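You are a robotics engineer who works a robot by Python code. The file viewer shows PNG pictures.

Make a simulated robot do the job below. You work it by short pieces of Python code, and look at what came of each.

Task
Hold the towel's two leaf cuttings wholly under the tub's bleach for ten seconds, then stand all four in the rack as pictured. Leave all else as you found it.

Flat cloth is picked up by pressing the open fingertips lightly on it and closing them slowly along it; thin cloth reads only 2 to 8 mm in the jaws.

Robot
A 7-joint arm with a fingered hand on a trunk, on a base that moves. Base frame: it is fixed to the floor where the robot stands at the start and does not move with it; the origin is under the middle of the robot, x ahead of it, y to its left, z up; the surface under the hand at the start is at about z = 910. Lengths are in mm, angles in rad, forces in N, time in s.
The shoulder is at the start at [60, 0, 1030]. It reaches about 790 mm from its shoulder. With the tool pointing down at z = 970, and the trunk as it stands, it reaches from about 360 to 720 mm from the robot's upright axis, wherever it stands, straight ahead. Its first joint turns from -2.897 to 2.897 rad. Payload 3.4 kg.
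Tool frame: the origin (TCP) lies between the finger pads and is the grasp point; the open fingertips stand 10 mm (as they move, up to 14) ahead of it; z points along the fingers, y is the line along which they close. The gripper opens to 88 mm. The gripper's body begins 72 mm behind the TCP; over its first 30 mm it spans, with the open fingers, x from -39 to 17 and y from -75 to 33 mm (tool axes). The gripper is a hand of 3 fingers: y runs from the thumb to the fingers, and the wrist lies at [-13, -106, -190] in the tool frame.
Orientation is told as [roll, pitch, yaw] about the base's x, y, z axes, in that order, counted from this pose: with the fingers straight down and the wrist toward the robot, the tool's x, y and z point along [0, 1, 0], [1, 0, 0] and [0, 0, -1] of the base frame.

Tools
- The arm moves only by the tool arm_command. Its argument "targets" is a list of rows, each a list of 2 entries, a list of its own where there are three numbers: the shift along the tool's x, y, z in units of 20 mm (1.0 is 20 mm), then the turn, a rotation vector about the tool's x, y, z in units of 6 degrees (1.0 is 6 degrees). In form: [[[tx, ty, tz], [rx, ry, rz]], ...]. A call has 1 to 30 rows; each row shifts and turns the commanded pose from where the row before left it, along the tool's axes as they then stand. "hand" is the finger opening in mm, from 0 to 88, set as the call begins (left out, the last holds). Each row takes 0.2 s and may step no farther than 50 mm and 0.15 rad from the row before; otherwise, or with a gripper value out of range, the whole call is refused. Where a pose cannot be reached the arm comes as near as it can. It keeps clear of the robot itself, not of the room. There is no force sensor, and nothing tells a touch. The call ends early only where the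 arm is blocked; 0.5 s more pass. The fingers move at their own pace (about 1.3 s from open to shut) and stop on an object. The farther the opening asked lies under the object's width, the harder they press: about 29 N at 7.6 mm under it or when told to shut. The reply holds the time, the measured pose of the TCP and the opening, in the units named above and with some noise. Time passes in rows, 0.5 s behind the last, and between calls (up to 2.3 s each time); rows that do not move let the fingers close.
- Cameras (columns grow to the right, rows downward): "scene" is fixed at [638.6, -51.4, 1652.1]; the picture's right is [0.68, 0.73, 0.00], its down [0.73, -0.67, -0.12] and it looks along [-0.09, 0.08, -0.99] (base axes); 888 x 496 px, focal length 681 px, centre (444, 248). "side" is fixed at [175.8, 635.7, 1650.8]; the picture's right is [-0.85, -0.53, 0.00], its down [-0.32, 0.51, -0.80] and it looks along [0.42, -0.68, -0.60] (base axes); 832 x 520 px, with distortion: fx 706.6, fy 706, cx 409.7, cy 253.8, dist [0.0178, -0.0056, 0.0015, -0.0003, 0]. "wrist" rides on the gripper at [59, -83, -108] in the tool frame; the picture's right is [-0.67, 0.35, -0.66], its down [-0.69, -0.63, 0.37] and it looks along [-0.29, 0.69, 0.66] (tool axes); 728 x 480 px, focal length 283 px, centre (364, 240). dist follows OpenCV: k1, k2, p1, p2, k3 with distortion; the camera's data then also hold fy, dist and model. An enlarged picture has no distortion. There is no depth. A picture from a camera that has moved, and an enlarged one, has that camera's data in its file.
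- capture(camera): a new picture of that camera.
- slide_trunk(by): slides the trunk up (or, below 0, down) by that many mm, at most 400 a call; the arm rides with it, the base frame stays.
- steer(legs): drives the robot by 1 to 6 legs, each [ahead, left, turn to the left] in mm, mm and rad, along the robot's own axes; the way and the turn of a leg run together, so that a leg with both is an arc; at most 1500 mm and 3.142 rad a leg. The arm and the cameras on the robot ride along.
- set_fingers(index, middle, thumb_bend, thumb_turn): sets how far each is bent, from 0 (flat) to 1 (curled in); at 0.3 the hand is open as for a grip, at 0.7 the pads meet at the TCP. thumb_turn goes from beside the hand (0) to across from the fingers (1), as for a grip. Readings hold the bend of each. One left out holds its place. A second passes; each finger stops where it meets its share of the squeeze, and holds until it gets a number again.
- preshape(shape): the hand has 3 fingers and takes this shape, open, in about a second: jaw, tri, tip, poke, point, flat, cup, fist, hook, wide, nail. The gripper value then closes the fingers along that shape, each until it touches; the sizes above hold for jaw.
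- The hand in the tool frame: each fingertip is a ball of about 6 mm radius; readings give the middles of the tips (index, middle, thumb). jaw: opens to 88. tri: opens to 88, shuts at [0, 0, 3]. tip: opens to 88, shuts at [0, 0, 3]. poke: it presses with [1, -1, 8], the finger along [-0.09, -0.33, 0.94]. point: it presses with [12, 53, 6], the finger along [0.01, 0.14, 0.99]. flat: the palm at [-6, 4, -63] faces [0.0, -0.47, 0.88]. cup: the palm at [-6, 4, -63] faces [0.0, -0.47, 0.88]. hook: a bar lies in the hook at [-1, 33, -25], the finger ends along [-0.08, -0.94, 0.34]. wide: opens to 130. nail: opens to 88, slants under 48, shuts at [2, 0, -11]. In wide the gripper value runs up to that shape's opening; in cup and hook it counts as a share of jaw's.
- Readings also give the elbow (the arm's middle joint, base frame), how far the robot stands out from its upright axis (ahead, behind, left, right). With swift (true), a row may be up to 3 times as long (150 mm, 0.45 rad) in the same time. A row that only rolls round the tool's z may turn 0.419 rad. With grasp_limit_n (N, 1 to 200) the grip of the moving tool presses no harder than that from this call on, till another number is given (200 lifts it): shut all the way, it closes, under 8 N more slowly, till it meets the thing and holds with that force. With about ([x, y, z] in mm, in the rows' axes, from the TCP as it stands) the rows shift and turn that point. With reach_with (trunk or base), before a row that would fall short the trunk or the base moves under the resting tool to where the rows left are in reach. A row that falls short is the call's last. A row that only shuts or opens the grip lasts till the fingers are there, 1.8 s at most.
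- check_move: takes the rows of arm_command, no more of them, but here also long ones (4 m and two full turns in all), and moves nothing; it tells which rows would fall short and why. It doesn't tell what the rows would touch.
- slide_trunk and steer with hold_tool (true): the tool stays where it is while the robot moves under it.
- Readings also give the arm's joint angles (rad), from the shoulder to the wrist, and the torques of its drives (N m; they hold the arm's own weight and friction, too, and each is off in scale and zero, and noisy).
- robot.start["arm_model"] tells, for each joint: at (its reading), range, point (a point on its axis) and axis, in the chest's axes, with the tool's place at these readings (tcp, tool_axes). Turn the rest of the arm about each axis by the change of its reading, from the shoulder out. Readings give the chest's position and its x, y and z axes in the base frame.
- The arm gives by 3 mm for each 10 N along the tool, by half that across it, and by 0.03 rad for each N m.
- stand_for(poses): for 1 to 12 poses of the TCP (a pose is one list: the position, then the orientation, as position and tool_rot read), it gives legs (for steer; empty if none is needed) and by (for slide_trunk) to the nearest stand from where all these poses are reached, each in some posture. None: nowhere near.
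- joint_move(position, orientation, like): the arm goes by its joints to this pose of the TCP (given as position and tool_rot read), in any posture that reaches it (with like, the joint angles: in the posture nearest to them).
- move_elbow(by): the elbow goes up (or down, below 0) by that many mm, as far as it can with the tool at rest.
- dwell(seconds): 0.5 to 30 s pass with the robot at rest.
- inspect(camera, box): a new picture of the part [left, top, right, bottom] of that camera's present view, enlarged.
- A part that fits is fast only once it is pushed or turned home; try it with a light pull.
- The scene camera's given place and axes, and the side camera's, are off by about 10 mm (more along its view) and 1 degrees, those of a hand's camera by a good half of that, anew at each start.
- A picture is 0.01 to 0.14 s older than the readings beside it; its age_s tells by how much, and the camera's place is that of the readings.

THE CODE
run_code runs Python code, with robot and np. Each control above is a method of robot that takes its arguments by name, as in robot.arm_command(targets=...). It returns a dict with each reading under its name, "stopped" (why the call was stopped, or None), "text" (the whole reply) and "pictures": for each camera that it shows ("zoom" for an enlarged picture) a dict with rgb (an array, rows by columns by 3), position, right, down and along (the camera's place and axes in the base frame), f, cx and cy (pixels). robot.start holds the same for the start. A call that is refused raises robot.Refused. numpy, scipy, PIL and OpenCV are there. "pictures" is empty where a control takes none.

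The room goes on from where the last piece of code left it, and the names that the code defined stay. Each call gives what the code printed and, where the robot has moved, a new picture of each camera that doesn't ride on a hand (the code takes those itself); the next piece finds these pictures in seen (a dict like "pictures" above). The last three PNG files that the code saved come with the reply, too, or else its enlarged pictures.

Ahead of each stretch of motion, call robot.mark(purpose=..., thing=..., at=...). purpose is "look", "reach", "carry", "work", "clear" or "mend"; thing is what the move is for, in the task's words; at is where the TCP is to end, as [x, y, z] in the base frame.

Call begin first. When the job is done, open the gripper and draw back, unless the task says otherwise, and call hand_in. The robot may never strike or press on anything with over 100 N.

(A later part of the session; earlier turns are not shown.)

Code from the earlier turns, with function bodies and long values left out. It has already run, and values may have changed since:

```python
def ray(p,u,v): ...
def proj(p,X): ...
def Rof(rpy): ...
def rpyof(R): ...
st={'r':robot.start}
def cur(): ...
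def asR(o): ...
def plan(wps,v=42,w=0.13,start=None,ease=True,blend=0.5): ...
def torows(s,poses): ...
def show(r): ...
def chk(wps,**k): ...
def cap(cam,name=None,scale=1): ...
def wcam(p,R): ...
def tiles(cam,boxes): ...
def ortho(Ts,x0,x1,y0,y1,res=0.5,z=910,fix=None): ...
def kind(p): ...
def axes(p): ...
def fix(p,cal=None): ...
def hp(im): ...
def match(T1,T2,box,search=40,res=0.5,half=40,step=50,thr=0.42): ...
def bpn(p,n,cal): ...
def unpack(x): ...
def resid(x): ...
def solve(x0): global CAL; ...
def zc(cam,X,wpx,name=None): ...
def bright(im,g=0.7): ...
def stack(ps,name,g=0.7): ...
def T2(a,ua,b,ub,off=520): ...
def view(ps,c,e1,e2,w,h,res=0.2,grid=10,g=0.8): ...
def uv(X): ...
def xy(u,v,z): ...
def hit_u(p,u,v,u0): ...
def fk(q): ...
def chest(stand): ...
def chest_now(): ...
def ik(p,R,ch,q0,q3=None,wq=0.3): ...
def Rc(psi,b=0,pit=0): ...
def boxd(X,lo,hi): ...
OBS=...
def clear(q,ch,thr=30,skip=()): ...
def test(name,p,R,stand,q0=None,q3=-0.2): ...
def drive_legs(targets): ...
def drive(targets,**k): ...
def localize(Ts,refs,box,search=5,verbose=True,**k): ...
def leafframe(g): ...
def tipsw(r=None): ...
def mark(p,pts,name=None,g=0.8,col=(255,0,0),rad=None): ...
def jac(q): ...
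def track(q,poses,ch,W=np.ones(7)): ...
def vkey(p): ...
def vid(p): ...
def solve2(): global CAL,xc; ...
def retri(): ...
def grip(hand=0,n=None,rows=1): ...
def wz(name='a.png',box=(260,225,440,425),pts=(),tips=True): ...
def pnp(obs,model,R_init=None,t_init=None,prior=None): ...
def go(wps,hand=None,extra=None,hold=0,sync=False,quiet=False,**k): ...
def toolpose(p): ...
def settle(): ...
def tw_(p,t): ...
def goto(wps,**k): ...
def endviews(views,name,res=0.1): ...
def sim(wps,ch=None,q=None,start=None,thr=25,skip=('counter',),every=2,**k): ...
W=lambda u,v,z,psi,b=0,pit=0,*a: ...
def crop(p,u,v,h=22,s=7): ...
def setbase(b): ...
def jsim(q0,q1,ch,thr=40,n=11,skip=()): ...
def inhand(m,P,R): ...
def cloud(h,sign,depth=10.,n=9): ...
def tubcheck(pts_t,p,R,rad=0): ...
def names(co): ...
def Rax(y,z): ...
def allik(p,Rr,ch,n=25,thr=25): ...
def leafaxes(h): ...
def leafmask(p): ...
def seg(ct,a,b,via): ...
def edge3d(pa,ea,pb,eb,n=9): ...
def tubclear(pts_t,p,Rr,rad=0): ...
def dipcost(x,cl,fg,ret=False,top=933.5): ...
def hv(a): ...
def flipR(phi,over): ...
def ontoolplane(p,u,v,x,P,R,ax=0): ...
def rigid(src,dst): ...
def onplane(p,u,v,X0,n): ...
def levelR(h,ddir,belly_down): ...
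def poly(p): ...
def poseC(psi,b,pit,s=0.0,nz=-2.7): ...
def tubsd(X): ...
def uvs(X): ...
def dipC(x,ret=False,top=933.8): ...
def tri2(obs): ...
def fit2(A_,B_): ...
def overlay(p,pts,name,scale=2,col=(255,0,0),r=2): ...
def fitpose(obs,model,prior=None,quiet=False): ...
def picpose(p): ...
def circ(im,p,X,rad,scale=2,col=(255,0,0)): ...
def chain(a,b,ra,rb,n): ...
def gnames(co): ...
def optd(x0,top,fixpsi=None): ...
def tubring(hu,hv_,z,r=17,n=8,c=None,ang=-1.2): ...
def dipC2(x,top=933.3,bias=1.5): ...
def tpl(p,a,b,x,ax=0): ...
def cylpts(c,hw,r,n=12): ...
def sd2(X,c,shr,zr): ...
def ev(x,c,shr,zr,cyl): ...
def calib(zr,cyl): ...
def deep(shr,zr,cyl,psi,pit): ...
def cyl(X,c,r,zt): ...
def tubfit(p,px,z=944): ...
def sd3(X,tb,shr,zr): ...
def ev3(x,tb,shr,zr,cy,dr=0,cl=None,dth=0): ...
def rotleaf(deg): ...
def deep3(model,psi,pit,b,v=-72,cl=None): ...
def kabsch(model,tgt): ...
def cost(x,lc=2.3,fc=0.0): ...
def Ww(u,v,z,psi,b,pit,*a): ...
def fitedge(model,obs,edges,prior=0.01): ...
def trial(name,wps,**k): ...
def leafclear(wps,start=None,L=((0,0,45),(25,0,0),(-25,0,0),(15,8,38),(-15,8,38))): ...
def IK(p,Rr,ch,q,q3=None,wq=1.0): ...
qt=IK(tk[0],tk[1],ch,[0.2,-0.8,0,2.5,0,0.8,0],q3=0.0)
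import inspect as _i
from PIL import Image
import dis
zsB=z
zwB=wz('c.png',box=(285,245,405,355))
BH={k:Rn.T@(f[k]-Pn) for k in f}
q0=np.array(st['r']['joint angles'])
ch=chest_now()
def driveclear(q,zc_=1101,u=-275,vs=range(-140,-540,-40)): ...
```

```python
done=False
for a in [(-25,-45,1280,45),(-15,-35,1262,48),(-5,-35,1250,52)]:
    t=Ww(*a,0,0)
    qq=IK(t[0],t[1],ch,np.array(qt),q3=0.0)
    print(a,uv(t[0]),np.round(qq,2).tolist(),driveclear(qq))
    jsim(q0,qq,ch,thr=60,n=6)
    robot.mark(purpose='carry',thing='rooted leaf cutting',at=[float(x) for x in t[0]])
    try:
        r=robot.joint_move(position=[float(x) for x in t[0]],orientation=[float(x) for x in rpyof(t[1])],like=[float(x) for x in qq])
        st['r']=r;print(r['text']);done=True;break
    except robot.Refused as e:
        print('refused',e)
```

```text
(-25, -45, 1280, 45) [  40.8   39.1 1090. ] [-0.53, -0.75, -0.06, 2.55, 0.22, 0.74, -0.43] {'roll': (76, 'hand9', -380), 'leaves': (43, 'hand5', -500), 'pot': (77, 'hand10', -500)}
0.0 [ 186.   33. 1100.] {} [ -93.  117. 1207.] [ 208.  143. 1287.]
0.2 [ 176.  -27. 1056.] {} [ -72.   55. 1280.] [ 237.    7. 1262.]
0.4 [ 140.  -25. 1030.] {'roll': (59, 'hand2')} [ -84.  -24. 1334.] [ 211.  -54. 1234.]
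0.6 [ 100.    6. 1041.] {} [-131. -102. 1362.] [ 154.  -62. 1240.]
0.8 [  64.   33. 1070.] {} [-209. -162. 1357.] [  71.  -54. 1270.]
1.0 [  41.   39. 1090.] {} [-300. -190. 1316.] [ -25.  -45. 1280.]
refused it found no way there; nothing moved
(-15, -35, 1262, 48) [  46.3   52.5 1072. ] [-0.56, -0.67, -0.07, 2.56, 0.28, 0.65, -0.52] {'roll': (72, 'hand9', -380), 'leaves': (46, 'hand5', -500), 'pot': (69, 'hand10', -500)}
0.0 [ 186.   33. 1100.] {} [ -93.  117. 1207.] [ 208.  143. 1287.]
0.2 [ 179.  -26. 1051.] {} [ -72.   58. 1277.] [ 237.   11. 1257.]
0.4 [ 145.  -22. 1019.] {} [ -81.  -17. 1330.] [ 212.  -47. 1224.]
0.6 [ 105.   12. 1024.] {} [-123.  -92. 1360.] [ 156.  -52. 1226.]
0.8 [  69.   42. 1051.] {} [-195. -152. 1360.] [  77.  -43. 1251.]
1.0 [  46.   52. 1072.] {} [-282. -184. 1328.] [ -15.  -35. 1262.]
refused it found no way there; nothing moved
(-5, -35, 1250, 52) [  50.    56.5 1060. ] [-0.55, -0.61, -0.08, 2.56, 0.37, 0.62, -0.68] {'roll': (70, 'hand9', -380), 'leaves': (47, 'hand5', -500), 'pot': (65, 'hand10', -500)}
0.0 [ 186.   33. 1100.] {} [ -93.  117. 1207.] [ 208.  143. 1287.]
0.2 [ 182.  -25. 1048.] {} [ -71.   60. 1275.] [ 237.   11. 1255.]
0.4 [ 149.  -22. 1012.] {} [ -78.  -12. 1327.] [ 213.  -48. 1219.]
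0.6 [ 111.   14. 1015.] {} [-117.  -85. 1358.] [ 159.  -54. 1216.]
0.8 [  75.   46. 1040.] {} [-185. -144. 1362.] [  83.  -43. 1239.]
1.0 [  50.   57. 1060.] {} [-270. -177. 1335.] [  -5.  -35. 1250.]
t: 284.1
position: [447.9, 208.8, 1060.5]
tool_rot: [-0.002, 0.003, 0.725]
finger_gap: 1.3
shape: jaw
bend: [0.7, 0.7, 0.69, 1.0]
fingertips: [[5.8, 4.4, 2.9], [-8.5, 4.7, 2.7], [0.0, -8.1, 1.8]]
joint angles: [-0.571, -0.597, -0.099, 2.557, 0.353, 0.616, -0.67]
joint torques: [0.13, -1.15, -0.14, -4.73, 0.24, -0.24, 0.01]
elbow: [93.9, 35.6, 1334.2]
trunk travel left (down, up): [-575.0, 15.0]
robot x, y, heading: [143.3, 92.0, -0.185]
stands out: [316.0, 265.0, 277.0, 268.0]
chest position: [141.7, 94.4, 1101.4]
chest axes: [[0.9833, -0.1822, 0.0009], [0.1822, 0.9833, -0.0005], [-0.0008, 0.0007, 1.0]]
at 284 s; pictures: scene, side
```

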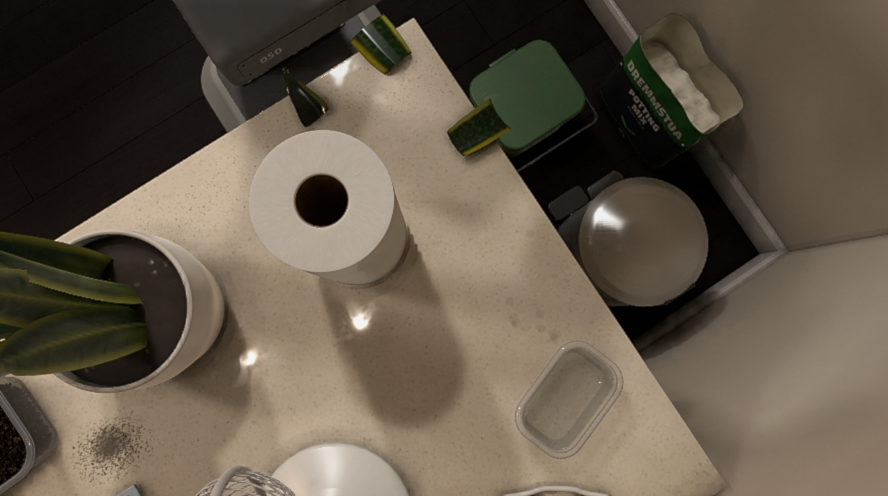

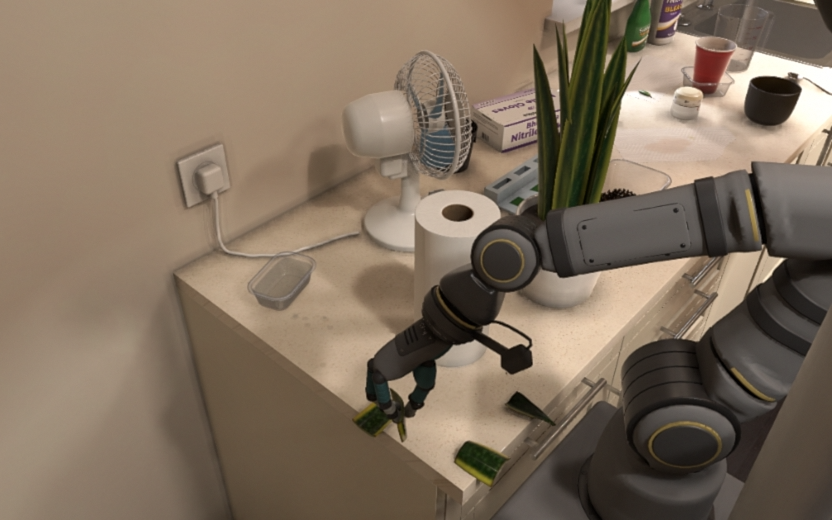

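```python
zw2=wz('c.png',box=(285,245,405,355))
Pn,Rn=toolpose(zw2)
zs2=zc('side',Pn+Rn@np.array([0,0,15]),80,'a.png')
pts=[Pn+Rn@BH[k] for k in ['tr','tl','br','bl','root']]
overlay(zs2,pts,'b.png',1)
for k,X in zip(['tr','tl','br','bl','root'],pts): print(k,np.round(proj(fix(zs2),X),1),np.round(np.array(proj(fix(zw2),X))*2,1))
```

```text
tr [364.  287.3] [744.7 156.9]
tl [268.1 -84.5] [1305.4  677.9]
br [416.2 477.4] [399.5 507.9]
bl [372.9 287.7] [659.6 789.6]
root [466.7 404. ] [434.9 792.3]
at 284 s; pictures: c.png, b.png
```

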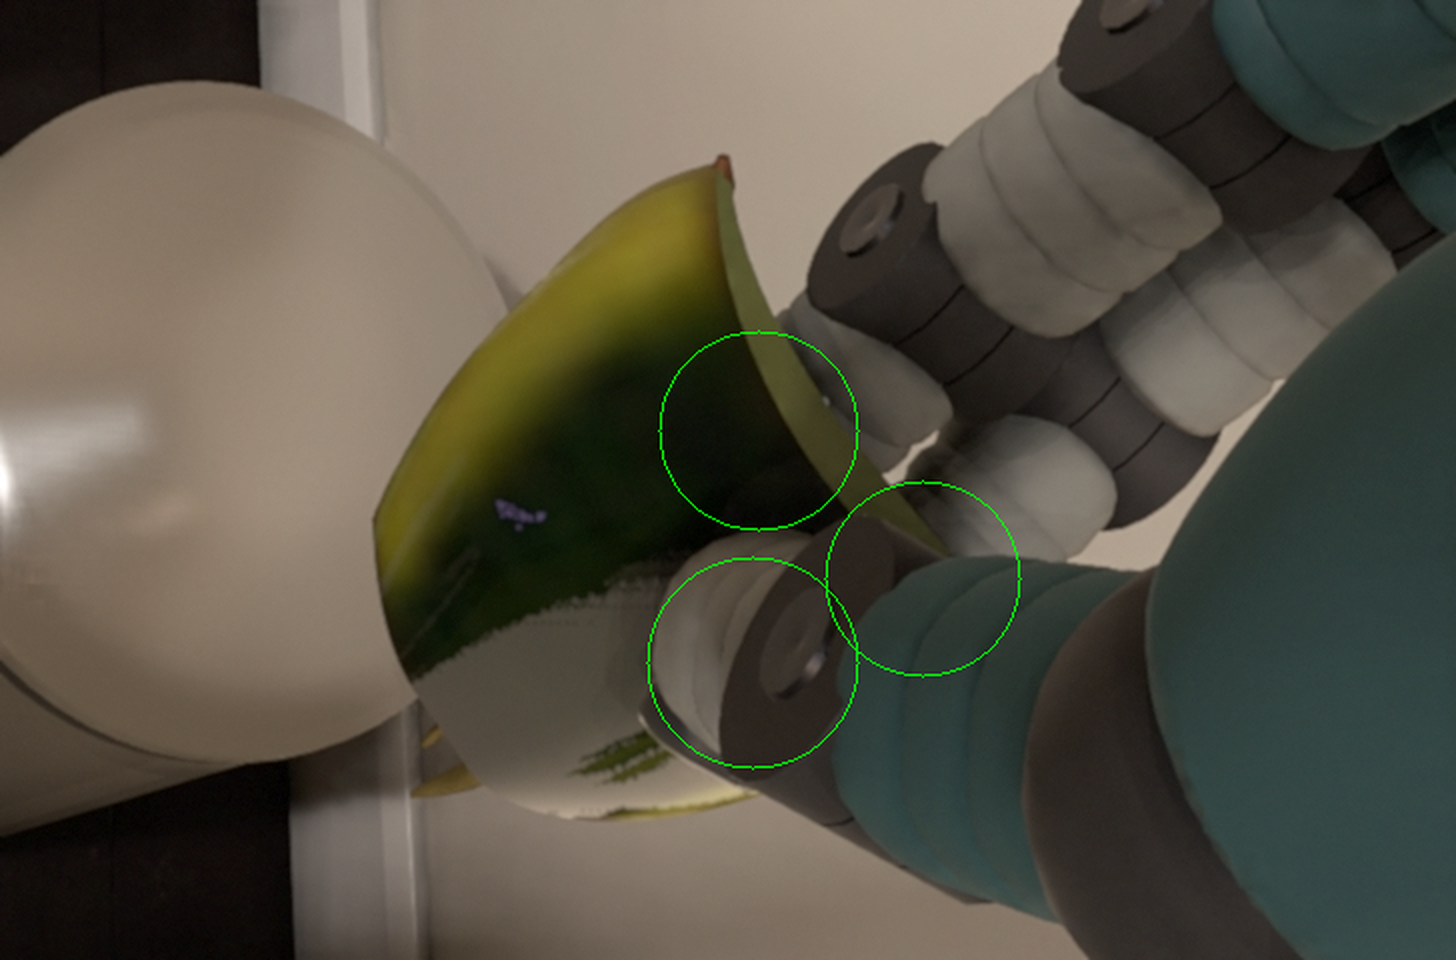

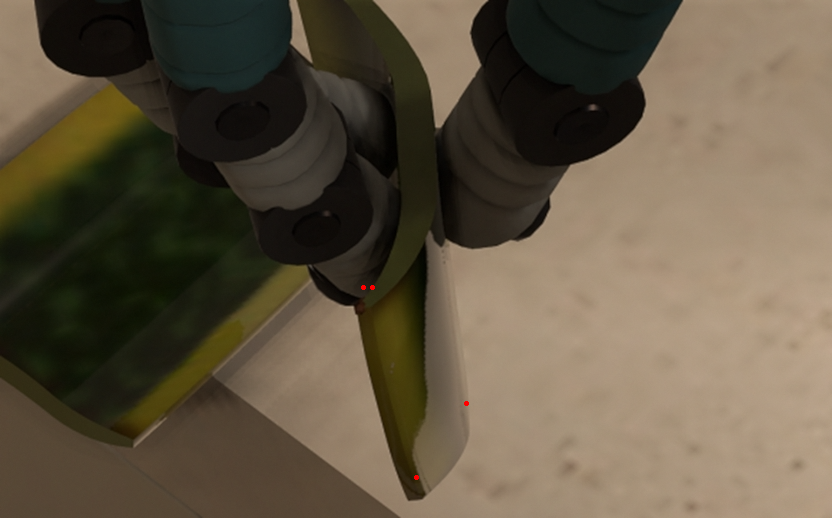

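```python
zs3=zc('side',Pn+Rn@np.array([-3,0,8]),110,'a.png')
Image.fromarray(zs3['rgb']).resize((1664,1040),Image.LANCZOS).save('a.png')
for k,X in zip(['tr','tl','br','bl','root'],pts): print(k,np.round(np.array(proj(fix(zs3),X))*2,1))
```

```text
tr [764.4 656.1]
tl [625.1 115.7]
br [840.4 932.4]
bl [777.4 656.7]
root [913.8 825.7]
at 284 s; pictures: a.png
```

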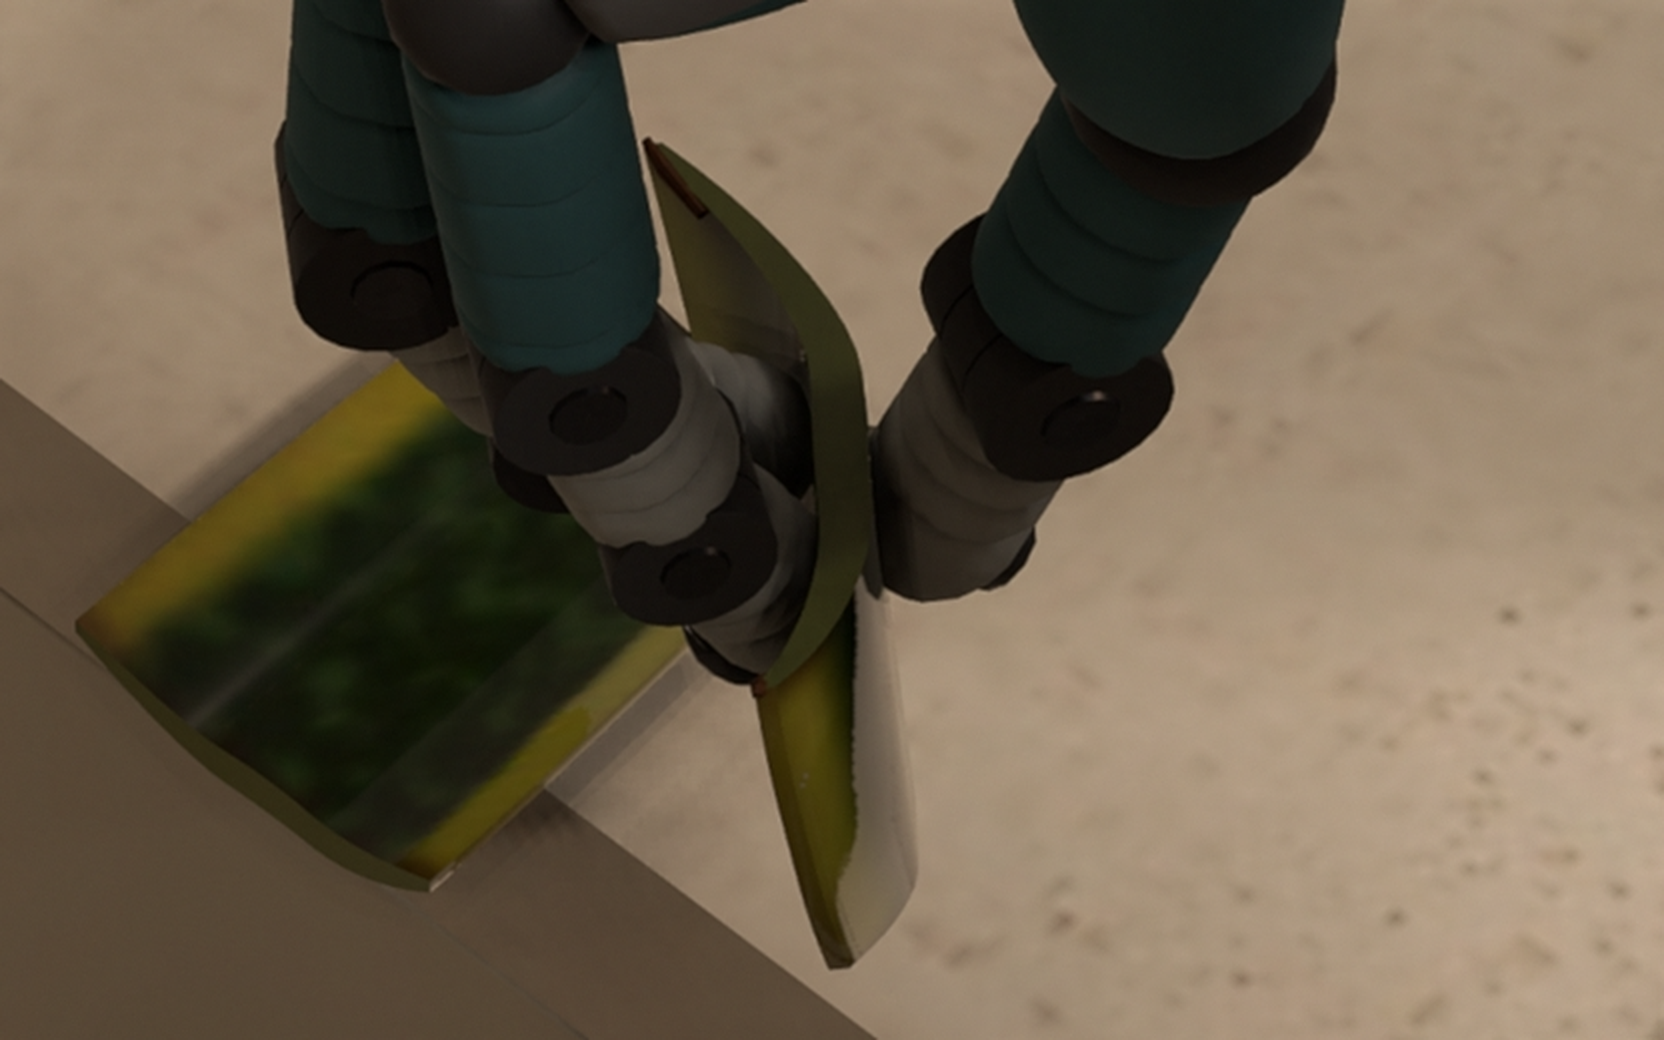

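```python
from scipy.optimize import least_squares as lsq
from scipy.spatial.transform import Rotation as Rot
def handfit(model,views,sig=0.4,mp=None):
    # model: tool-frame points; views: (pic,P,R,sigma_offset,[(key,px,py)])
    keys=list(model); c=np.mean([model[k] for k in keys],0)
    rays=[]
    for p,P,Rr,so,ob in views:
        L=[]
        for k,a,b in ob:
            o,d=ray(fix(p),a,b); o=Rr.T@(o-P); d=Rr.T@d; d/=np.linalg.norm(d)
            e1=np.cross(d,Rr.T@np.array(p['down']));e1/=np.linalg.norm(e1);e2=np.cross(d,e1)
            L.append((k,o,e1,e2))
        rays.append((so,L))
    def tf(x,X): return c+x[:3]+Rot.from_rotvec(x[3:6]).apply(X-c)
    def fun(x):
        res=[]
        for i,(so,L) in enumerate(rays):
            off=x[6+2*i:8+2*i]
            for k,o,e1,e2 in L:
                X=tf(x,model[k]);res+=[((X-o)@e1-off[0])/sig,((X-o)@e2-off[1])/sig]
            res+=list(off/so)
        res+=list(x[:3]/15)+list(x[3:6]/0.4)
        return np.array(res)
    s=lsq(fun,np.zeros(6+2*len(rays)))
    print('res',np.round(s.fun*sig,1).tolist());print('shift',np.round(s.x[:3],1),'rot',np.round(np.degrees(s.x[3:6]),1),'offs',np.round(s.x[6:],1))
    cov=np.linalg.inv(s.jac.T@s.jac);print('sd',np.round(np.sqrt(np.diag(cov))[:3],1),np.round(np.degrees(np.sqrt(np.diag(cov))[3:6]),1))
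    return {k:tf(s.x,model[k]) for k in keys}
P1,R1=toolpose(zwB)
views=[(zsB,P1,R1,2.0,[('tr',436,104),('tl',563,337),('br',262,268),('bl',311,412),('root',243,369)]),
(zs3,Pn,Rn,2.0,[('tl',323.5,69.5),('tr',378,346),('br',416,482.5)]),
(zw2,Pn,Rn,0.4,[('tr',362,78),('br',187,260),('root',205.5,397.5)])]
BH2=handfit(BH,views)
for k in ['tr','tl','br','bl','root','L4','R4']: print(k,np.round(BH2[k],1))
ks=[k for k in BH2 if k.startswith('k')]
print(np.round([BH2[k] for k in ks],1).tolist())
```

```text
res [0.2, -0.2, -0.2, 0.0, -0.1, 0.5, -0.1, -0.2, 0.2, -0.1, 0.4, 0.1, 0.0, -0.1, 0.1, 0.1, -0.1, 0.1, -0.2, 0.2, 0.2, -0.2, -0.4, 0.6, 0.1, -0.4, -0.1, 0.0, 0.0, -0.0, 0.0, -0.0, -0.0, 0.0]
shift [ 0.8 -1.   1.1] rot [-0.2 -0.5  2.5] offs [ 2.1  0.3 -0.9  1.  -0.1  0. ]
sd [0.6 0.8 1.2] [0.5 0.3 0.5]
tr [21.3  8.5 -6.2]
tl [-29.5   8.4  -6.1]
br [12.7  1.7 35.8]
bl [-17.    0.2  41. ]
root [-4.  -7.3 46.6]
L4 [-22.2   4.5  16.3]
R4 [19.6  5.4 16.4]
[[-1.2, -7.4, 37.3], [-1.0, -6.8, 32.4], [-0.5, -6.1, 26.6], [-0.2, -5.5, 21.1], [-0.1, -4.9, 15.3], [-0.4, -4.3, 9.6], [-0.8, -3.7, 4.1], [-1.4, -3.2, -1.8], [-2.7, -2.7, -7.4], [-8.8, -5.9, 38.7], [-9.6, -5.5, 33.5], [-9.8, -4.8, 27.3], [-10.1, -4.2, 21.4], [-10.7, -3.6, 15.4], [-11.7, -3.1, 9.7], [-12.9, -2.7, 4.2], [-14.0, -2.2, -1.5], [-15.5, -1.8, -7.3], [6.0, -5.4, 36.2], [7.2, -4.7, 31.6], [8.4, -4.0, 26.3], [9.3, -3.3, 21.1], [10.1, -2.6, 15.5], [10.5, -2.0, 9.9], [10.8, -1.3, 4.4], [10.7, -0.7, -1.6], [9.7, -0.2, -7.2]]
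at 284 s; pictures: none, as the robot has not moved
```

```python
robot.mark(purpose='carry',thing='rooted leaf cutting',at=[float(x) for x in xy(4,-352,1060)])
r=drive([(-275,-140,0),(-275,-520,0)])
print(st['r']['text'])
```

```text
[[-45.615, -26.039, 0.005], [0.0, -380.0, 0.0]]
t 287.1 pos [331.9, -172.2, 1060.2] rot [-0.001, 0.004, 0.729] gap 1.3 stopped None 
 q [-0.571, -0.599, -0.099, 2.557, 0.353, 0.618, -0.668] elbow [-21.7, -349.1, 1336.4] base [25.8, -289.5, -0.185] trunk [-575.0, 15.0]
base uv [-276.7 -510.4    0. ] dh -0.0052 [315.0, 265.0, 280.0, 263.0]
t: 287.1
position: [331.9, -172.2, 1060.2]
tool_rot: [-0.001, 0.004, 0.729]
finger_gap: 1.3
shape: jaw
bend: [0.7, 0.7, 0.69, 1.0]
fingertips: [[5.8, 4.4, 2.9], [-8.5, 4.7, 2.7], [0.0, -8.1, 1.8]]
joint angles: [-0.571, -0.599, -0.099, 2.557, 0.353, 0.618, -0.668]
joint torques: [0.33, -0.53, 0.2, -5.27, 0.1, -0.33, 0.04]
elbow: [-21.7, -349.1, 1336.4]
trunk travel left (down, up): [-575.0, 15.0]
robot x, y, heading: [25.8, -289.5, -0.185]
stands out: [315.0, 265.0, 280.0, 263.0]
chest position: [26.0, -288.5, 1102.5]
chest axes: [[0.9832, -0.1823, 0.0008], [0.1823, 0.9832, -0.0009], [-0.0007, 0.001, 1.0]]
at 287 s; pictures: scene, side
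```

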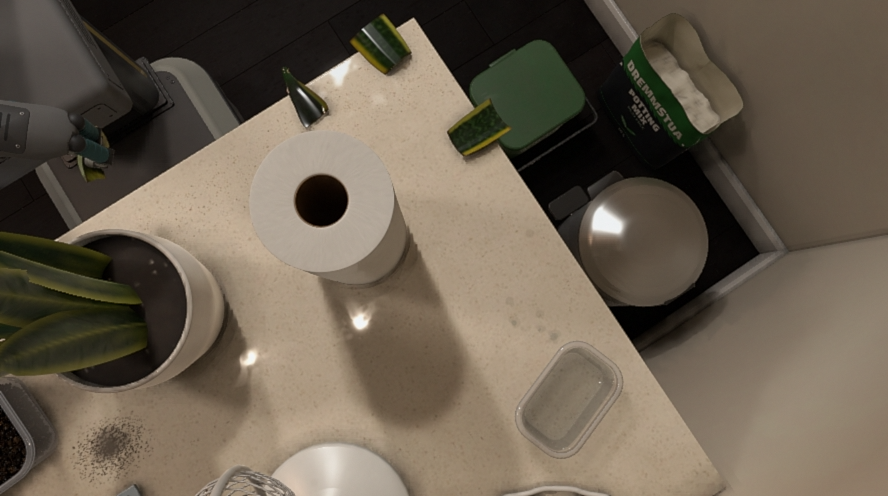

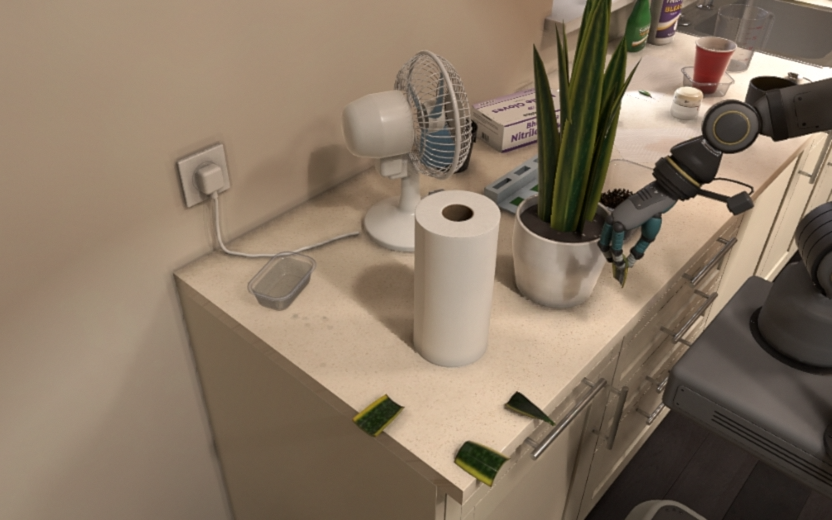

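```python
setbase((-276.7,-510.4))
P,Rr=settle();print(uv(P))
wps=[W(15,-480,1062,25,0,0),W(60,-600,1065,5,0,0),W(170,-640,1065,0,0,3),W(290,-630,1055,0,0,7)]
sim(wps,thr=70,every=1,skip=('counter','base','plat','cab','handles'))
print(leafclear(wps))
```

```text
[   4.6 -340.7 1061.5]
0 [-0.52, -0.65, -0.11, 2.57, 0.33, 0.63, -0.64] e8 [-327. -577. 1331.] [ -53. -446. 1256.] {'pot': (52, 'hand10'), 'leaves': (29, 'hand5')}
1 [-0.42, -0.74, -0.13, 2.57, 0.27, 0.67, -0.61] e30 [-352. -574. 1319.] [ -59. -475. 1271.] {'pot': (55, 'hand10'), 'leaves': (7, 'hand9')}
2 [-0.31, -0.81, -0.17, 2.57, 0.22, 0.71, -0.58] e43 [-372. -565. 1307.] [ -66. -505. 1281.] {'pot': (67, 'hand10'), 'leaves': (-7, 'hand9')}
3 [-0.21, -0.85, -0.22, 2.57, 0.17, 0.73, -0.57] e49 [-384. -552. 1300.] [ -72. -533. 1285.] {'leaves': (7, 'hand9')}
4 [-0.13, -0.81, -0.3, 2.57, 0.13, 0.71, -0.58] e36 [-379. -541. 1307.] [ -68. -560. 1276.] {'leaves': (37, 'hand9')}
5 [-0.09, -0.72, -0.38, 2.57, 0.1, 0.67, -0.6] e10 [-363. -535. 1319.] [ -60. -583. 1259.] {}
6 [-0.06, -0.63, -0.45, 2.52, 0.1, 0.64, -0.61] e0 [-344. -531. 1331.] [ -50. -608. 1254.] {}
7 [-0.09, -0.5, -0.53, 2.43, 0.13, 0.58, -0.62] e0 [-313. -535. 1346.] [ -29. -627. 1254.] {}
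8 [-0.19, -0.34, -0.62, 2.32, 0.23, 0.52, -0.67] e0 [-273. -541. 1357.] [   5. -637. 1252.] {}
9 [-0.31, -0.18, -0.74, 2.19, 0.38, 0.49, -0.77] e0 [-231. -539. 1363.] [  39. -648. 1250.] {}
10 [-0.4, -0.01, -0.85, 2.07, 0.62, 0.5, -0.92] e0 [-187. -525. 1363.] [  74. -651. 1246.] {}
11 [-0.41, 0.17, -0.87, 1.95, 0.87, 0.53, -1.05] e0 [-145. -507. 1356.] [ 109. -647. 1240.] {}
12 [-0.36, 0.33, -0.82, 1.82, 1.01, 0.56, -1.09] e0 [-109. -496. 1342.] [ 145. -644. 1233.] {}
13 [-0.33, 0.39, -0.8, 1.75, 1.06, 0.58, -1.09] e0 [ -93. -494. 1334.] [ 162. -643. 1230.] {}
rows 14 maxerr 48.7 max dq [0.1 0.2 0.1 0.1 0.2 0.1 0.1] worst {'pot': (52, 'hand10', 0), 'leaves': (-7, 'hand9', 2)} end [-0.33, 0.39, -0.8, 1.75, 1.06, 0.58, -1.09]
Traceback (most recent call last):
  File "code252", line 5, in <module>
    print(leafclear(wps))
          ~~~~~~~~~^^^^^
  File "code233", line 8, in leafclear
    d=f(X)
  File "code50", line 8, in <lambda>
    OBS['plat']=lambda X:boxd(X,(b[0]-200,b[1]-155,b[2]-270),(b[0]+175,b[1]+155,b[2]-183))
                                                   ~^^^
IndexError: tuple index out of range
at 287 s; pictures: none, as the robot has not moved
```

```python
setbase((-276.7,-510.4,1102))
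wps=[Ww(-56,-480,1278,55,0,0),Ww(-56,-560,1278,52,0,0),Ww(-40,-630,1270,28,0,0),W(150,-640,1068,5,0,3),W(290,-630,1050,0,0,7)]
sim(wps,thr=70,every=1,skip=('counter','base','plat','cab','handles'))
print(leafclear(wps))
```

```text
0 [-0.56, -0.66, -0.15, 2.56, 0.33, 0.7, -0.72] e0 [-327. -585. 1329.] [ -53. -450. 1262.] {'pot': (61, 'hand10'), 'leaves': (37, 'hand5')}
1 [-0.52, -0.77, -0.26, 2.55, 0.28, 0.84, -0.81] e0 [-348. -595. 1314.] [ -56. -489. 1277.] {'pot': (66, 'hand10'), 'leaves': (33, 'hand5')}
2 [-0.47, -0.81, -0.38, 2.55, 0.22, 0.91, -0.9] e0 [-360. -596. 1305.] [ -56. -529. 1278.] {'pot': (63, 'hand10'), 'leaves': (31, 'hand9')}
3 [-0.41, -0.82, -0.49, 2.53, 0.17, 0.95, -0.96] e0 [-366. -592. 1303.] [ -55. -565. 1277.] {'pot': (63, 'hand10'), 'leaves': (33, 'hand9')}
4 [-0.36, -0.78, -0.55, 2.5, 0.14, 0.92, -0.95] e0 [-362. -583. 1309.] [ -52. -588. 1275.] {'pot': (64, 'hand10'), 'leaves': (39, 'hand9')}
5 [-0.31, -0.72, -0.61, 2.46, 0.12, 0.87, -0.94] e0 [-354. -574. 1317.] [ -46. -610. 1272.] {'leaves': (56, 'hand9')}
6 [-0.29, -0.64, -0.67, 2.41, 0.13, 0.81, -0.92] e0 [-339. -568. 1327.] [ -38. -629. 1269.] {}
7 [-0.33, -0.52, -0.74, 2.35, 0.17, 0.71, -0.89] e0 [-310. -565. 1342.] [ -17. -641. 1264.] {}
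8 [-0.38, -0.38, -0.82, 2.27, 0.25, 0.62, -0.88] e0 [-277. -561. 1353.] [   7. -652. 1258.] {}
9 [-0.47, -0.23, -0.93, 2.18, 0.39, 0.54, -0.89] e0 [-239. -552. 1361.] [  34. -660. 1252.] {}
10 [-0.61, -0.02, -1.08, 2.08, 0.68, 0.54, -1.04] e0 [-190. -528. 1364.] [  69. -658. 1245.] {}
11 [-0.62, 0.24, -1.13, 1.96, 1.03, 0.62, -1.2] e0 [-136. -491. 1352.] [ 106. -652. 1237.] {}
12 [-0.52, 0.41, -1.04, 1.83, 1.18, 0.65, -1.2] e0 [ -97. -475. 1335.] [ 143. -646. 1229.] {}
13 [-0.48, 0.49, -1.01, 1.76, 1.23, 0.66, -1.18] e0 [ -80. -472. 1324.] [ 162. -643. 1225.] {'leaves': (62, 'fore')}
rows 14 maxerr 0.0 max dq [0.1 0.3 0.2 0.1 0.4 0.1 0.2] worst {'pot': (61, 'hand10', 0), 'leaves': (31, 'hand9', 2)} end [-0.48, 0.49, -1.01, 1.76, 1.23, 0.66, -1.18]
{'soil': (37, 10)}
at 287 s; pictures: none, as the robot has not moved
```

```python
SK=('counter','base','plat','cab','handles')
full=wps+[W(350,-625,1005,0,0,7.5),W(350,-625,964,0,0,7.5)]
sim(full,thr=70,every=3,skip=SK)
ch=chest_now()
t=W(290,-630,1050,0,0,7)
for q3 in (0,0.3):
    qq=IK(t[0],t[1],ch,np.array([-0.3,0.3,0,1.76,0,0.4,0]),q3=q3)
    print(np.round(qq,2).tolist())
    jsim(np.array([-0.29,-0.64,-0.67,2.41,0.13,0.81,-0.92]),qq,ch,thr=70,n=6,skip=SK)
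    sim([W(350,-625,1005,0,0,7.5),W(350,-625,964,0,0,7.5)],q=qq,start=(t[0],t[1]),thr=70,every=1,skip=SK)
```

```text
0 [-0.56, -0.66, -0.15, 2.56, 0.33, 0.7, -0.72] e0 [-327. -584. 1329.] [ -53. -450. 1262.] {'pot': (61, 'hand10'), 'leaves': (37, 'hand5')}
3 [-0.41, -0.82, -0.49, 2.53, 0.17, 0.95, -0.96] e0 [-366. -592. 1302.] [ -55. -563. 1277.] {'pot': (63, 'hand10'), 'leaves': (33, 'hand9')}
6 [-0.29, -0.65, -0.66, 2.42, 0.12, 0.82, -0.92] e0 [-341. -569. 1326.] [ -39. -627. 1270.] {}
9 [-0.45, -0.25, -0.91, 2.19, 0.36, 0.55, -0.88] e0 [-244. -553. 1360.] [  30. -660. 1253.] {}
12 [-0.54, 0.38, -1.05, 1.86, 1.16, 0.64, -1.21] e0 [-103. -478. 1338.] [ 137. -647. 1231.] {}
15 [-0.31, 0.77, -0.82, 1.55, 1.45, 0.62, -1.25] e0 [ -20. -475. 1274.] [ 220. -638. 1159.] {'leaves': (31, 'fore'), 'gloves': (65, 'hand10'), 'rack': (62, 'hand10')}
16 [-0.28, 0.79, -0.78, 1.56, 1.52, 0.59, -1.32] e0 [ -14. -477. 1268.] [ 220. -638. 1138.] {'leaves': (31, 'fore'), 'soil': (68, 'hand6'), 'gloves': (59, 'hand10'), 'rack': (42, 'hand10')}
rows 17 maxerr 0.0 max dq [0.1 0.3 0.1 0.1 0.4 0.1 0.2] worst {'pot': (61, 'hand10', 0), 'leaves': (31, 'hand9', 2), 'gloves': (59, 'hand10', 16), 'rack': (42, 'hand10', 16), 'soil': (68, 'hand6', 16)} end [-0.28, 0.79, -0.78, 1.56, 1.52, 0.59, -1.32]
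[0.35, 0.3, 0.02, 1.76, 0.6, 0.41, -0.81]
0.0 [  51. -569. 1081.] {} [-339. -568. 1328.] [ -38. -630. 1270.]
0.2 [  96. -592. 1099.] {} [-299. -541. 1350.] [  -5. -626. 1289.]
0.4 [ 144. -606. 1105.] {} [-253. -524. 1363.] [  36. -622. 1293.]
0.6 [ 195. -615. 1098.] {'leaves': (67, 'hand6')} [-203. -520. 1365.] [  80. -623. 1283.]
0.8 [ 244. -622. 1078.] {'leaves': (64, 'hand6')} [-155. -528. 1358.] [ 123. -629. 1259.]
1.0 [ 290. -630. 1050.] {} [-112. -547. 1341.] [ 162. -643. 1225.]
0 [0.34, 0.37, 0.02, 1.71, 0.6, 0.39, -0.81] e0 [ -98. -551. 1334.] [ 176. -641. 1214.] {}
1 [0.31, 0.5, 0.02, 1.59, 0.6, 0.36, -0.79] e0 [ -68. -557. 1315.] [ 207. -639. 1190.] {}
2 [0.33, 0.6, 0.06, 1.55, 0.63, 0.29, -0.83] e0 [ -49. -565. 1298.] [ 220. -638. 1157.] {'gloves': (65, 'hand10'), 'rack': (60, 'hand10')}
3 [0.36, 0.64, 0.11, 1.56, 0.65, 0.25, -0.88] e0 [ -44. -572. 1292.] [ 220. -638. 1138.] {'soil': (68, 'hand6'), 'gloves': (59, 'hand10'), 'rack': (42, 'hand10')}
rows 4 maxerr 0.0 max dq [0.  0.1 0.  0.1 0.  0.1 0. ] worst {'gloves': (59, 'hand10', 3), 'rack': (42, 'hand10', 3), 'soil': (68, 'hand6', 3)} end [0.36, 0.64, 0.11, 1.56, 0.65, 0.25, -0.88]
[0.56, 0.31, 0.27, 1.76, 0.43, 0.38, -0.69]
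0.0 [  51. -569. 1081.] {} [-339. -568. 1328.] [ -38. -630. 1270.]
0.2 [  95. -596. 1100.] {} [-300. -535. 1351.] [  -5. -622. 1291.]
0.4 [ 143. -611. 1105.] {} [-252. -518. 1363.] [  37. -615. 1295.]
0.6 [ 194. -619. 1094.] {'leaves': (64, 'hand6')} [-201. -517. 1365.] [  84. -615. 1282.]
0.8 [ 243. -624. 1073.] {'leaves': (63, 'hand6')} [-155. -532. 1357.] [ 127. -624. 1256.]
1.0 [ 290. -630. 1050.] {} [-117. -562. 1341.] [ 162. -643. 1225.]
0 [0.53, 0.38, 0.25, 1.71, 0.4, 0.36, -0.66] e0 [-103. -567. 1333.] [ 176. -641. 1214.] {}
1 [0.46, 0.51, 0.22, 1.59, 0.36, 0.33, -0.61] e0 [ -73. -574. 1314.] [ 207. -639. 1190.] {}
2 [0.45, 0.61, 0.23, 1.55, 0.36, 0.26, -0.63] e0 [ -54. -581. 1297.] [ 220. -638. 1157.] {'gloves': (65, 'hand10'), 'rack': (60, 'hand10')}
3 [0.47, 0.65, 0.26, 1.56, 0.37, 0.22, -0.66] e0 [ -48. -587. 1290.] [ 220. -638. 1138.] {'soil': (68, 'hand6'), 'gloves': (59, 'hand10'), 'rack': (42, 'hand10')}
rows 4 maxerr 0.0 max dq [0.1 0.1 0.  0.1 0.  0.1 0. ] worst {'gloves': (59, 'hand10', 3), 'rack': (42, 'hand10', 3), 'soil': (68, 'hand6', 3)} end [0.47, 0.65, 0.26, 1.56, 0.37, 0.22, -0.66]
at 287 s; pictures: none, as the robot has not moved
```

```python
import io,contextlib
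def simq(wps,**k):
    b=io.StringIO()
    with contextlib.redirect_stdout(b): sim(wps,every=100,skip=SK,thr=80,**k)
    L=b.getvalue().strip().split('\n');print(L[-2][:200]);print('   ',L[-1])
pre=[Ww(-56,-480,1278,55,0,0),Ww(-56,-560,1278,52,0,0),Ww(-40,-630,1270,28,0,0)]
end=[W(290,-630,1050,0,0,7),W(350,-625,1005,0,0,7.5),W(350,-625,964,0,0,7.5)]
for mid in ([W(150,-640,1068,5,0,3)],[W(110,-640,1075,0,0,-5)],[W(110,-650,1075,-10,0,0)],[W(150,-620,1080,15,0,-8)],[W(120,-640,1075,5,8,0)],[W(120,-640,1075,5,-8,0)],[W(120,-640,1090,0,0,-12),W(220,-635,1075,0,0,-8)]):
    simq(pre+mid+end)
```

```text
16 [-0.28, 0.79, -0.78, 1.56, 1.52, 0.59, -1.32] e0 [ -14. -477. 1268.] [ 220. -638. 1138.] {'leaves': (31, 'fore'), 'soil': (68, 'hand6'), 'gloves': (59, 'hand10'), 'rack': (42, 'hand10')}
    rows 17 maxerr 0.0 max dq [0.1 0.3 0.1 0.1 0.4 0.1 0.2] worst {'pot': (61, 'hand10', 0), 'leaves': (31, 'hand9', 2), 'gloves': (59, 'hand10', 16), 'rack': (42, 'hand10', 16), 'soil': (68, 'hand6', 16)} end [-0.28, 0.79, -0.78, 1.56, 1.52, 0.59, -1.32]
18 [-0.07, 0.69, -0.47, 1.56, 1.29, 0.44, -1.27] e0 [ -26. -512. 1284.] [ 220. -638. 1138.] {'leaves': (57, 'fore'), 'soil': (68, 'hand6'), 'gloves': (59, 'hand10'), 'rack': (42, 'hand10')}
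    rows 19 maxerr 0.0 max dq [0.1 0.2 0.1 0.1 0.2 0.1 0.1] worst {'pot': (61, 'hand10', 0), 'leaves': (31, 'hand9', 2), 'gloves': (59, 'hand10', 18), 'rack': (42, 'hand10', 18), 'soil': (68, 'hand6', 18)} end [-0.07, 0.69, -0.47, 1.56, 1.29, 0.44, -1.27]
19 [-0.02, 0.68, -0.41, 1.56, 1.24, 0.42, -1.25] e0 [ -28. -519. 1286.] [ 220. -638. 1138.] {'leaves': (62, 'fore'), 'soil': (68, 'hand6'), 'gloves': (59, 'hand10'), 'rack': (42, 'hand10')}
    rows 20 maxerr 0.0 max dq [0.1 0.2 0.1 0.1 0.3 0.1 0.2] worst {'pot': (61, 'hand10', 0), 'leaves': (31, 'hand9', 2), 'gloves': (59, 'hand10', 19), 'rack': (42, 'hand10', 19), 'soil': (68, 'hand6', 19)} end [-0.02, 0.68, -0.41, 1.56, 1.24, 0.42, -1.25]
16 [-0.14, 0.72, -0.58, 1.56, 1.37, 0.49, -1.29] e0 [ -23. -501. 1280.] [ 220. -638. 1138.] {'leaves': (48, 'fore'), 'soil': (68, 'hand6'), 'gloves': (59, 'hand10'), 'rack': (42, 'hand10')}
    rows 17 maxerr 0.0 max dq [0.1 0.2 0.1 0.2 0.2 0.1 0.1] worst {'pot': (61, 'hand10', 0), 'leaves': (31, 'hand9', 2), 'gloves': (59, 'hand10', 16), 'rack': (42, 'hand10', 16), 'soil': (68, 'hand6', 16)} end [-0.14, 0.72, -0.58, 1.56, 1.37, 0.49, -1.29]
17 [-0.28, 0.79, -0.78, 1.56, 1.51, 0.59, -1.32] e0 [ -15. -478. 1268.] [ 220. -638. 1138.] {'leaves': (32, 'fore'), 'soil': (68, 'hand6'), 'gloves': (59, 'hand10'), 'rack': (42, 'hand10')}
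    rows 18 maxerr 0.0 max dq [0.1 0.2 0.1 0.1 0.3 0.1 0.1] worst {'pot': (61, 'hand10', 0), 'leaves': (31, 'hand9', 2), 'gloves': (59, 'hand10', 17), 'rack': (42, 'hand10', 17), 'soil': (68, 'hand6', 17)} end [-0.28, 0.79, -0.78, 1.56, 1.51, 0.59, -1.32]
17 [-0.11, 0.7, -0.53, 1.56, 1.34, 0.47, -1.28] e0 [ -24. -506. 1282.] [ 220. -638. 1138.] {'leaves': (52, 'fore'), 'soil': (68, 'hand6'), 'gloves': (59, 'hand10'), 'rack': (42, 'hand10')}
    rows 18 maxerr 0.0 max dq [0.1 0.2 0.1 0.1 0.3 0.1 0.2] worst {'pot': (61, 'hand10', 0), 'leaves': (31, 'hand9', 2), 'gloves': (59, 'hand10', 17), 'rack': (42, 'hand10', 17), 'soil': (68, 'hand6', 17)} end [-0.11, 0.7, -0.53, 1.56, 1.34, 0.47, -1.28]
18 [0.05, 0.66, -0.31, 1.56, 1.15, 0.38, -1.21] e0 [ -32. -530. 1289.] [ 220. -638. 1138.] {'leaves': (68, 'fore'), 'soil': (68, 'hand6'), 'gloves': (59, 'hand10'), 'rack': (42, 'hand10')}
    rows 19 maxerr 0.0 max dq [0.1 0.2 0.1 0.1 0.2 0.1 0.2] worst {'pot': (61, 'hand10', 0), 'leaves': (31, 'hand9', 2), 'gloves': (59, 'hand10', 18), 'rack': (42, 'hand10', 18), 'soil': (68, 'hand6', 18)} end [0.05, 0.66, -0.31, 1.56, 1.15, 0.38, -1.21]
at 287 s; pictures: none, as the robot has not moved
```

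```python
wps=pre+[W(110,-640,1075,0,0,-5),W(300,-628,1040,0,0,7.5)]
simq(wps);print(leafclear(wps))
robot.mark(purpose='carry',thing='rooted leaf cutting',at=[float(x) for x in xy(300,-628,1040)])
r=goto(wps)
pw=robot.capture(camera='wrist')['pictures']['wrist'];Image.fromarray(pw['rgb']).resize((1456,960),Image.LANCZOS).save('wrist.png')
```

```text
15 [-0.21, 0.41, -0.64, 1.74, 1.06, 0.52, -1.11] e0 [ -85. -504. 1331.] [ 170. -641. 1214.] {'leaves': (75, 'fore')}
    rows 16 maxerr 0.0 max dq [0.1 0.2 0.1 0.1 0.3 0.1 0.2] worst {'pot': (61, 'hand10', 0), 'leaves': (31, 'hand9', 2)} end [-0.21, 0.41, -0.64, 1.74, 1.06, 0.52, -1.11]
{'soil': (33, 12)}
t 291.4 stopped None gap 1.3 q [0.138, 0.353, -0.22, 1.738, 0.782, 0.417, -0.935] 
 uv [ 300.5 -628.7 1037.9] err [ 0.5 -0.7 -2.1] rot err [-0.1  0.4 -0.2] elbow [ -94. -535. 1335.] 
 tips [[305.2, -623.0, 1035.6], [305.4, -637.3, 1035.9], [293.0, -627.8, 1034.4]] tq [0.58, -9.35, -0.21, -4.54, 0.21, -0.36, -0.01]
at 291 s; pictures: scene, side, wrist.png
```

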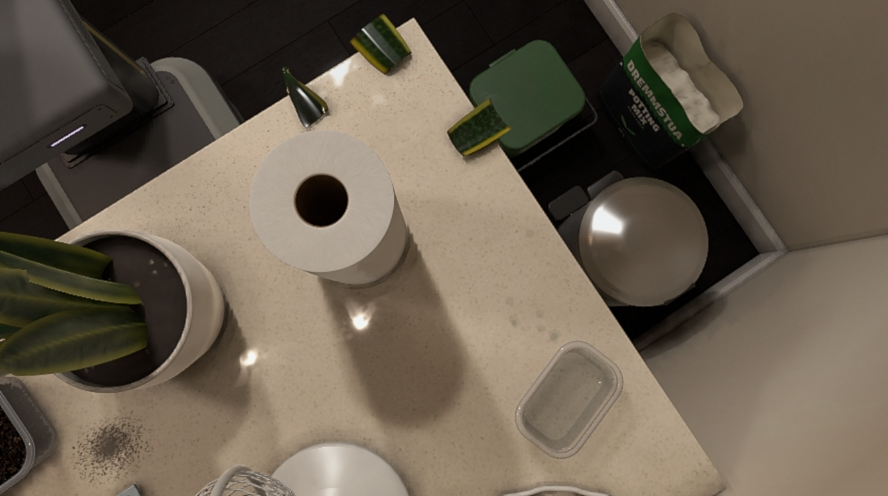

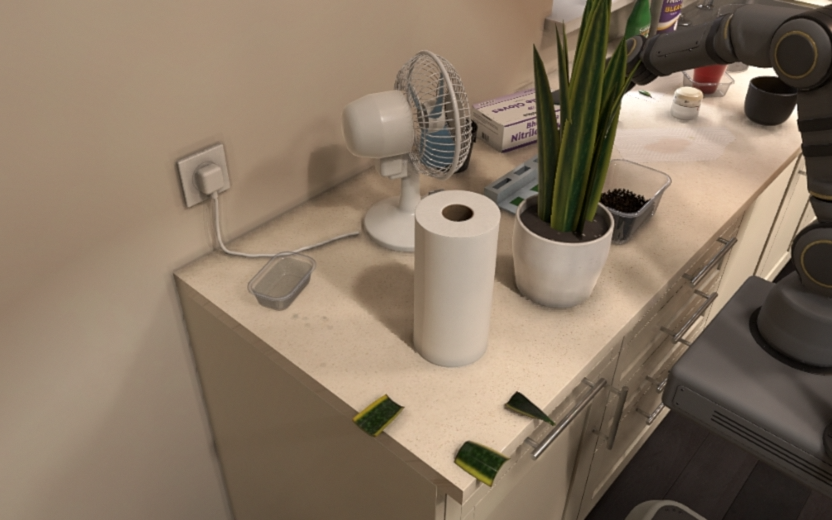

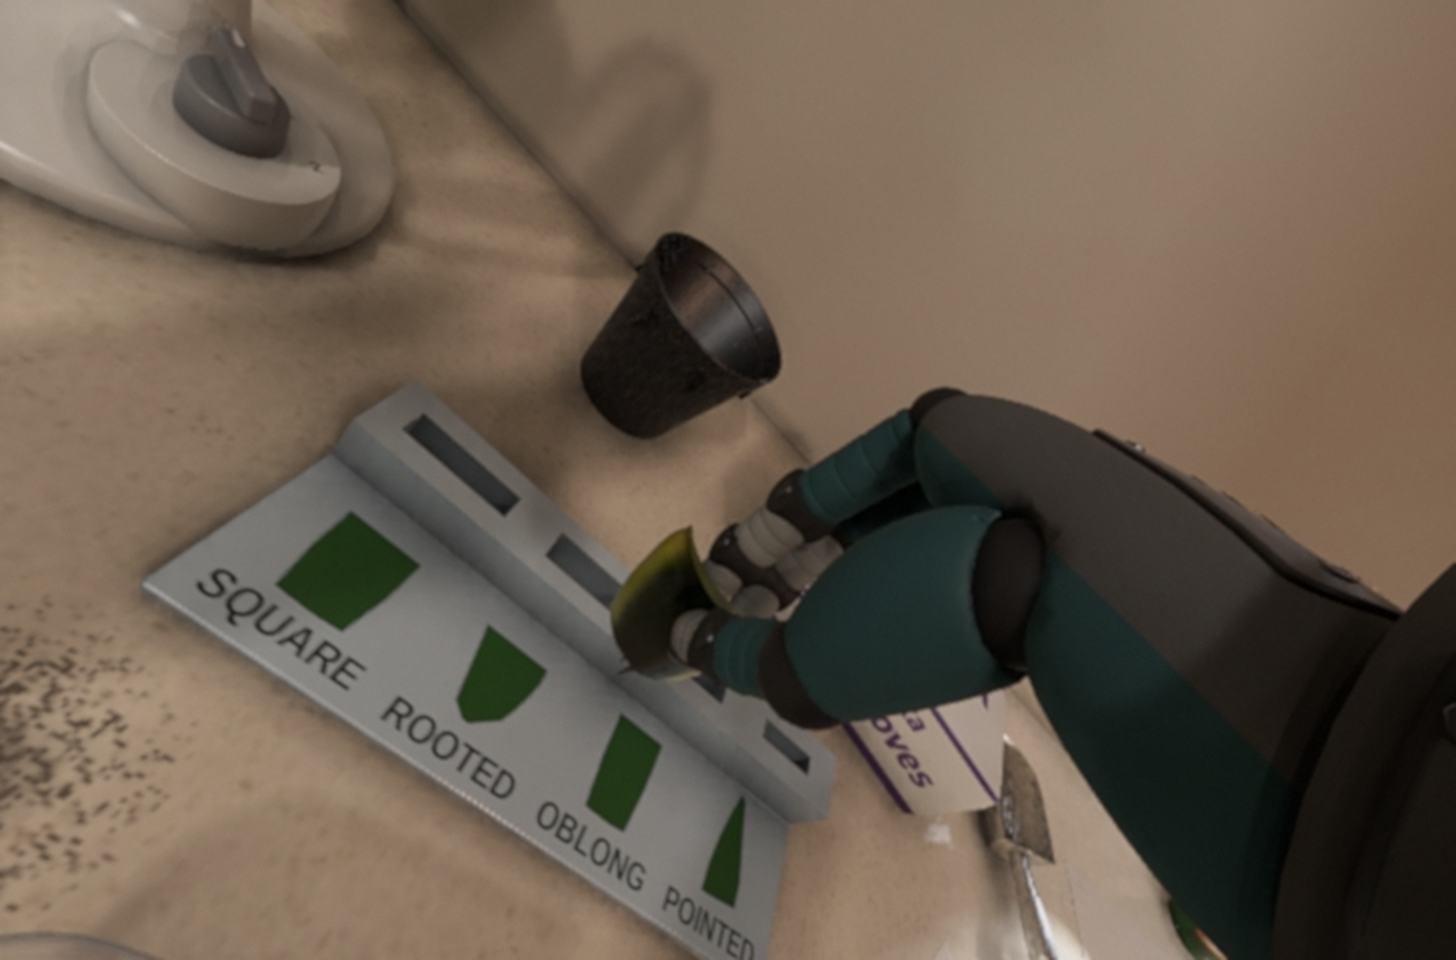

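```python
k1=wz('a.png',box=(160,180,330,330),tips=False)
k1b=wz('b.png',box=(310,310,430,420),tips=False)
k1c=wz('c.png',box=(260,250,380,355),tips=False)
for p in (k1,k1b,k1c): print(uv(toolpose(p)[0]))
```

```text
[ 300.5 -628.7 1037.9]
[ 300.5 -628.7 1037.9]
[ 300.5 -628.7 1037.9]
at 291 s; pictures: a.png, b.png, c.png
```

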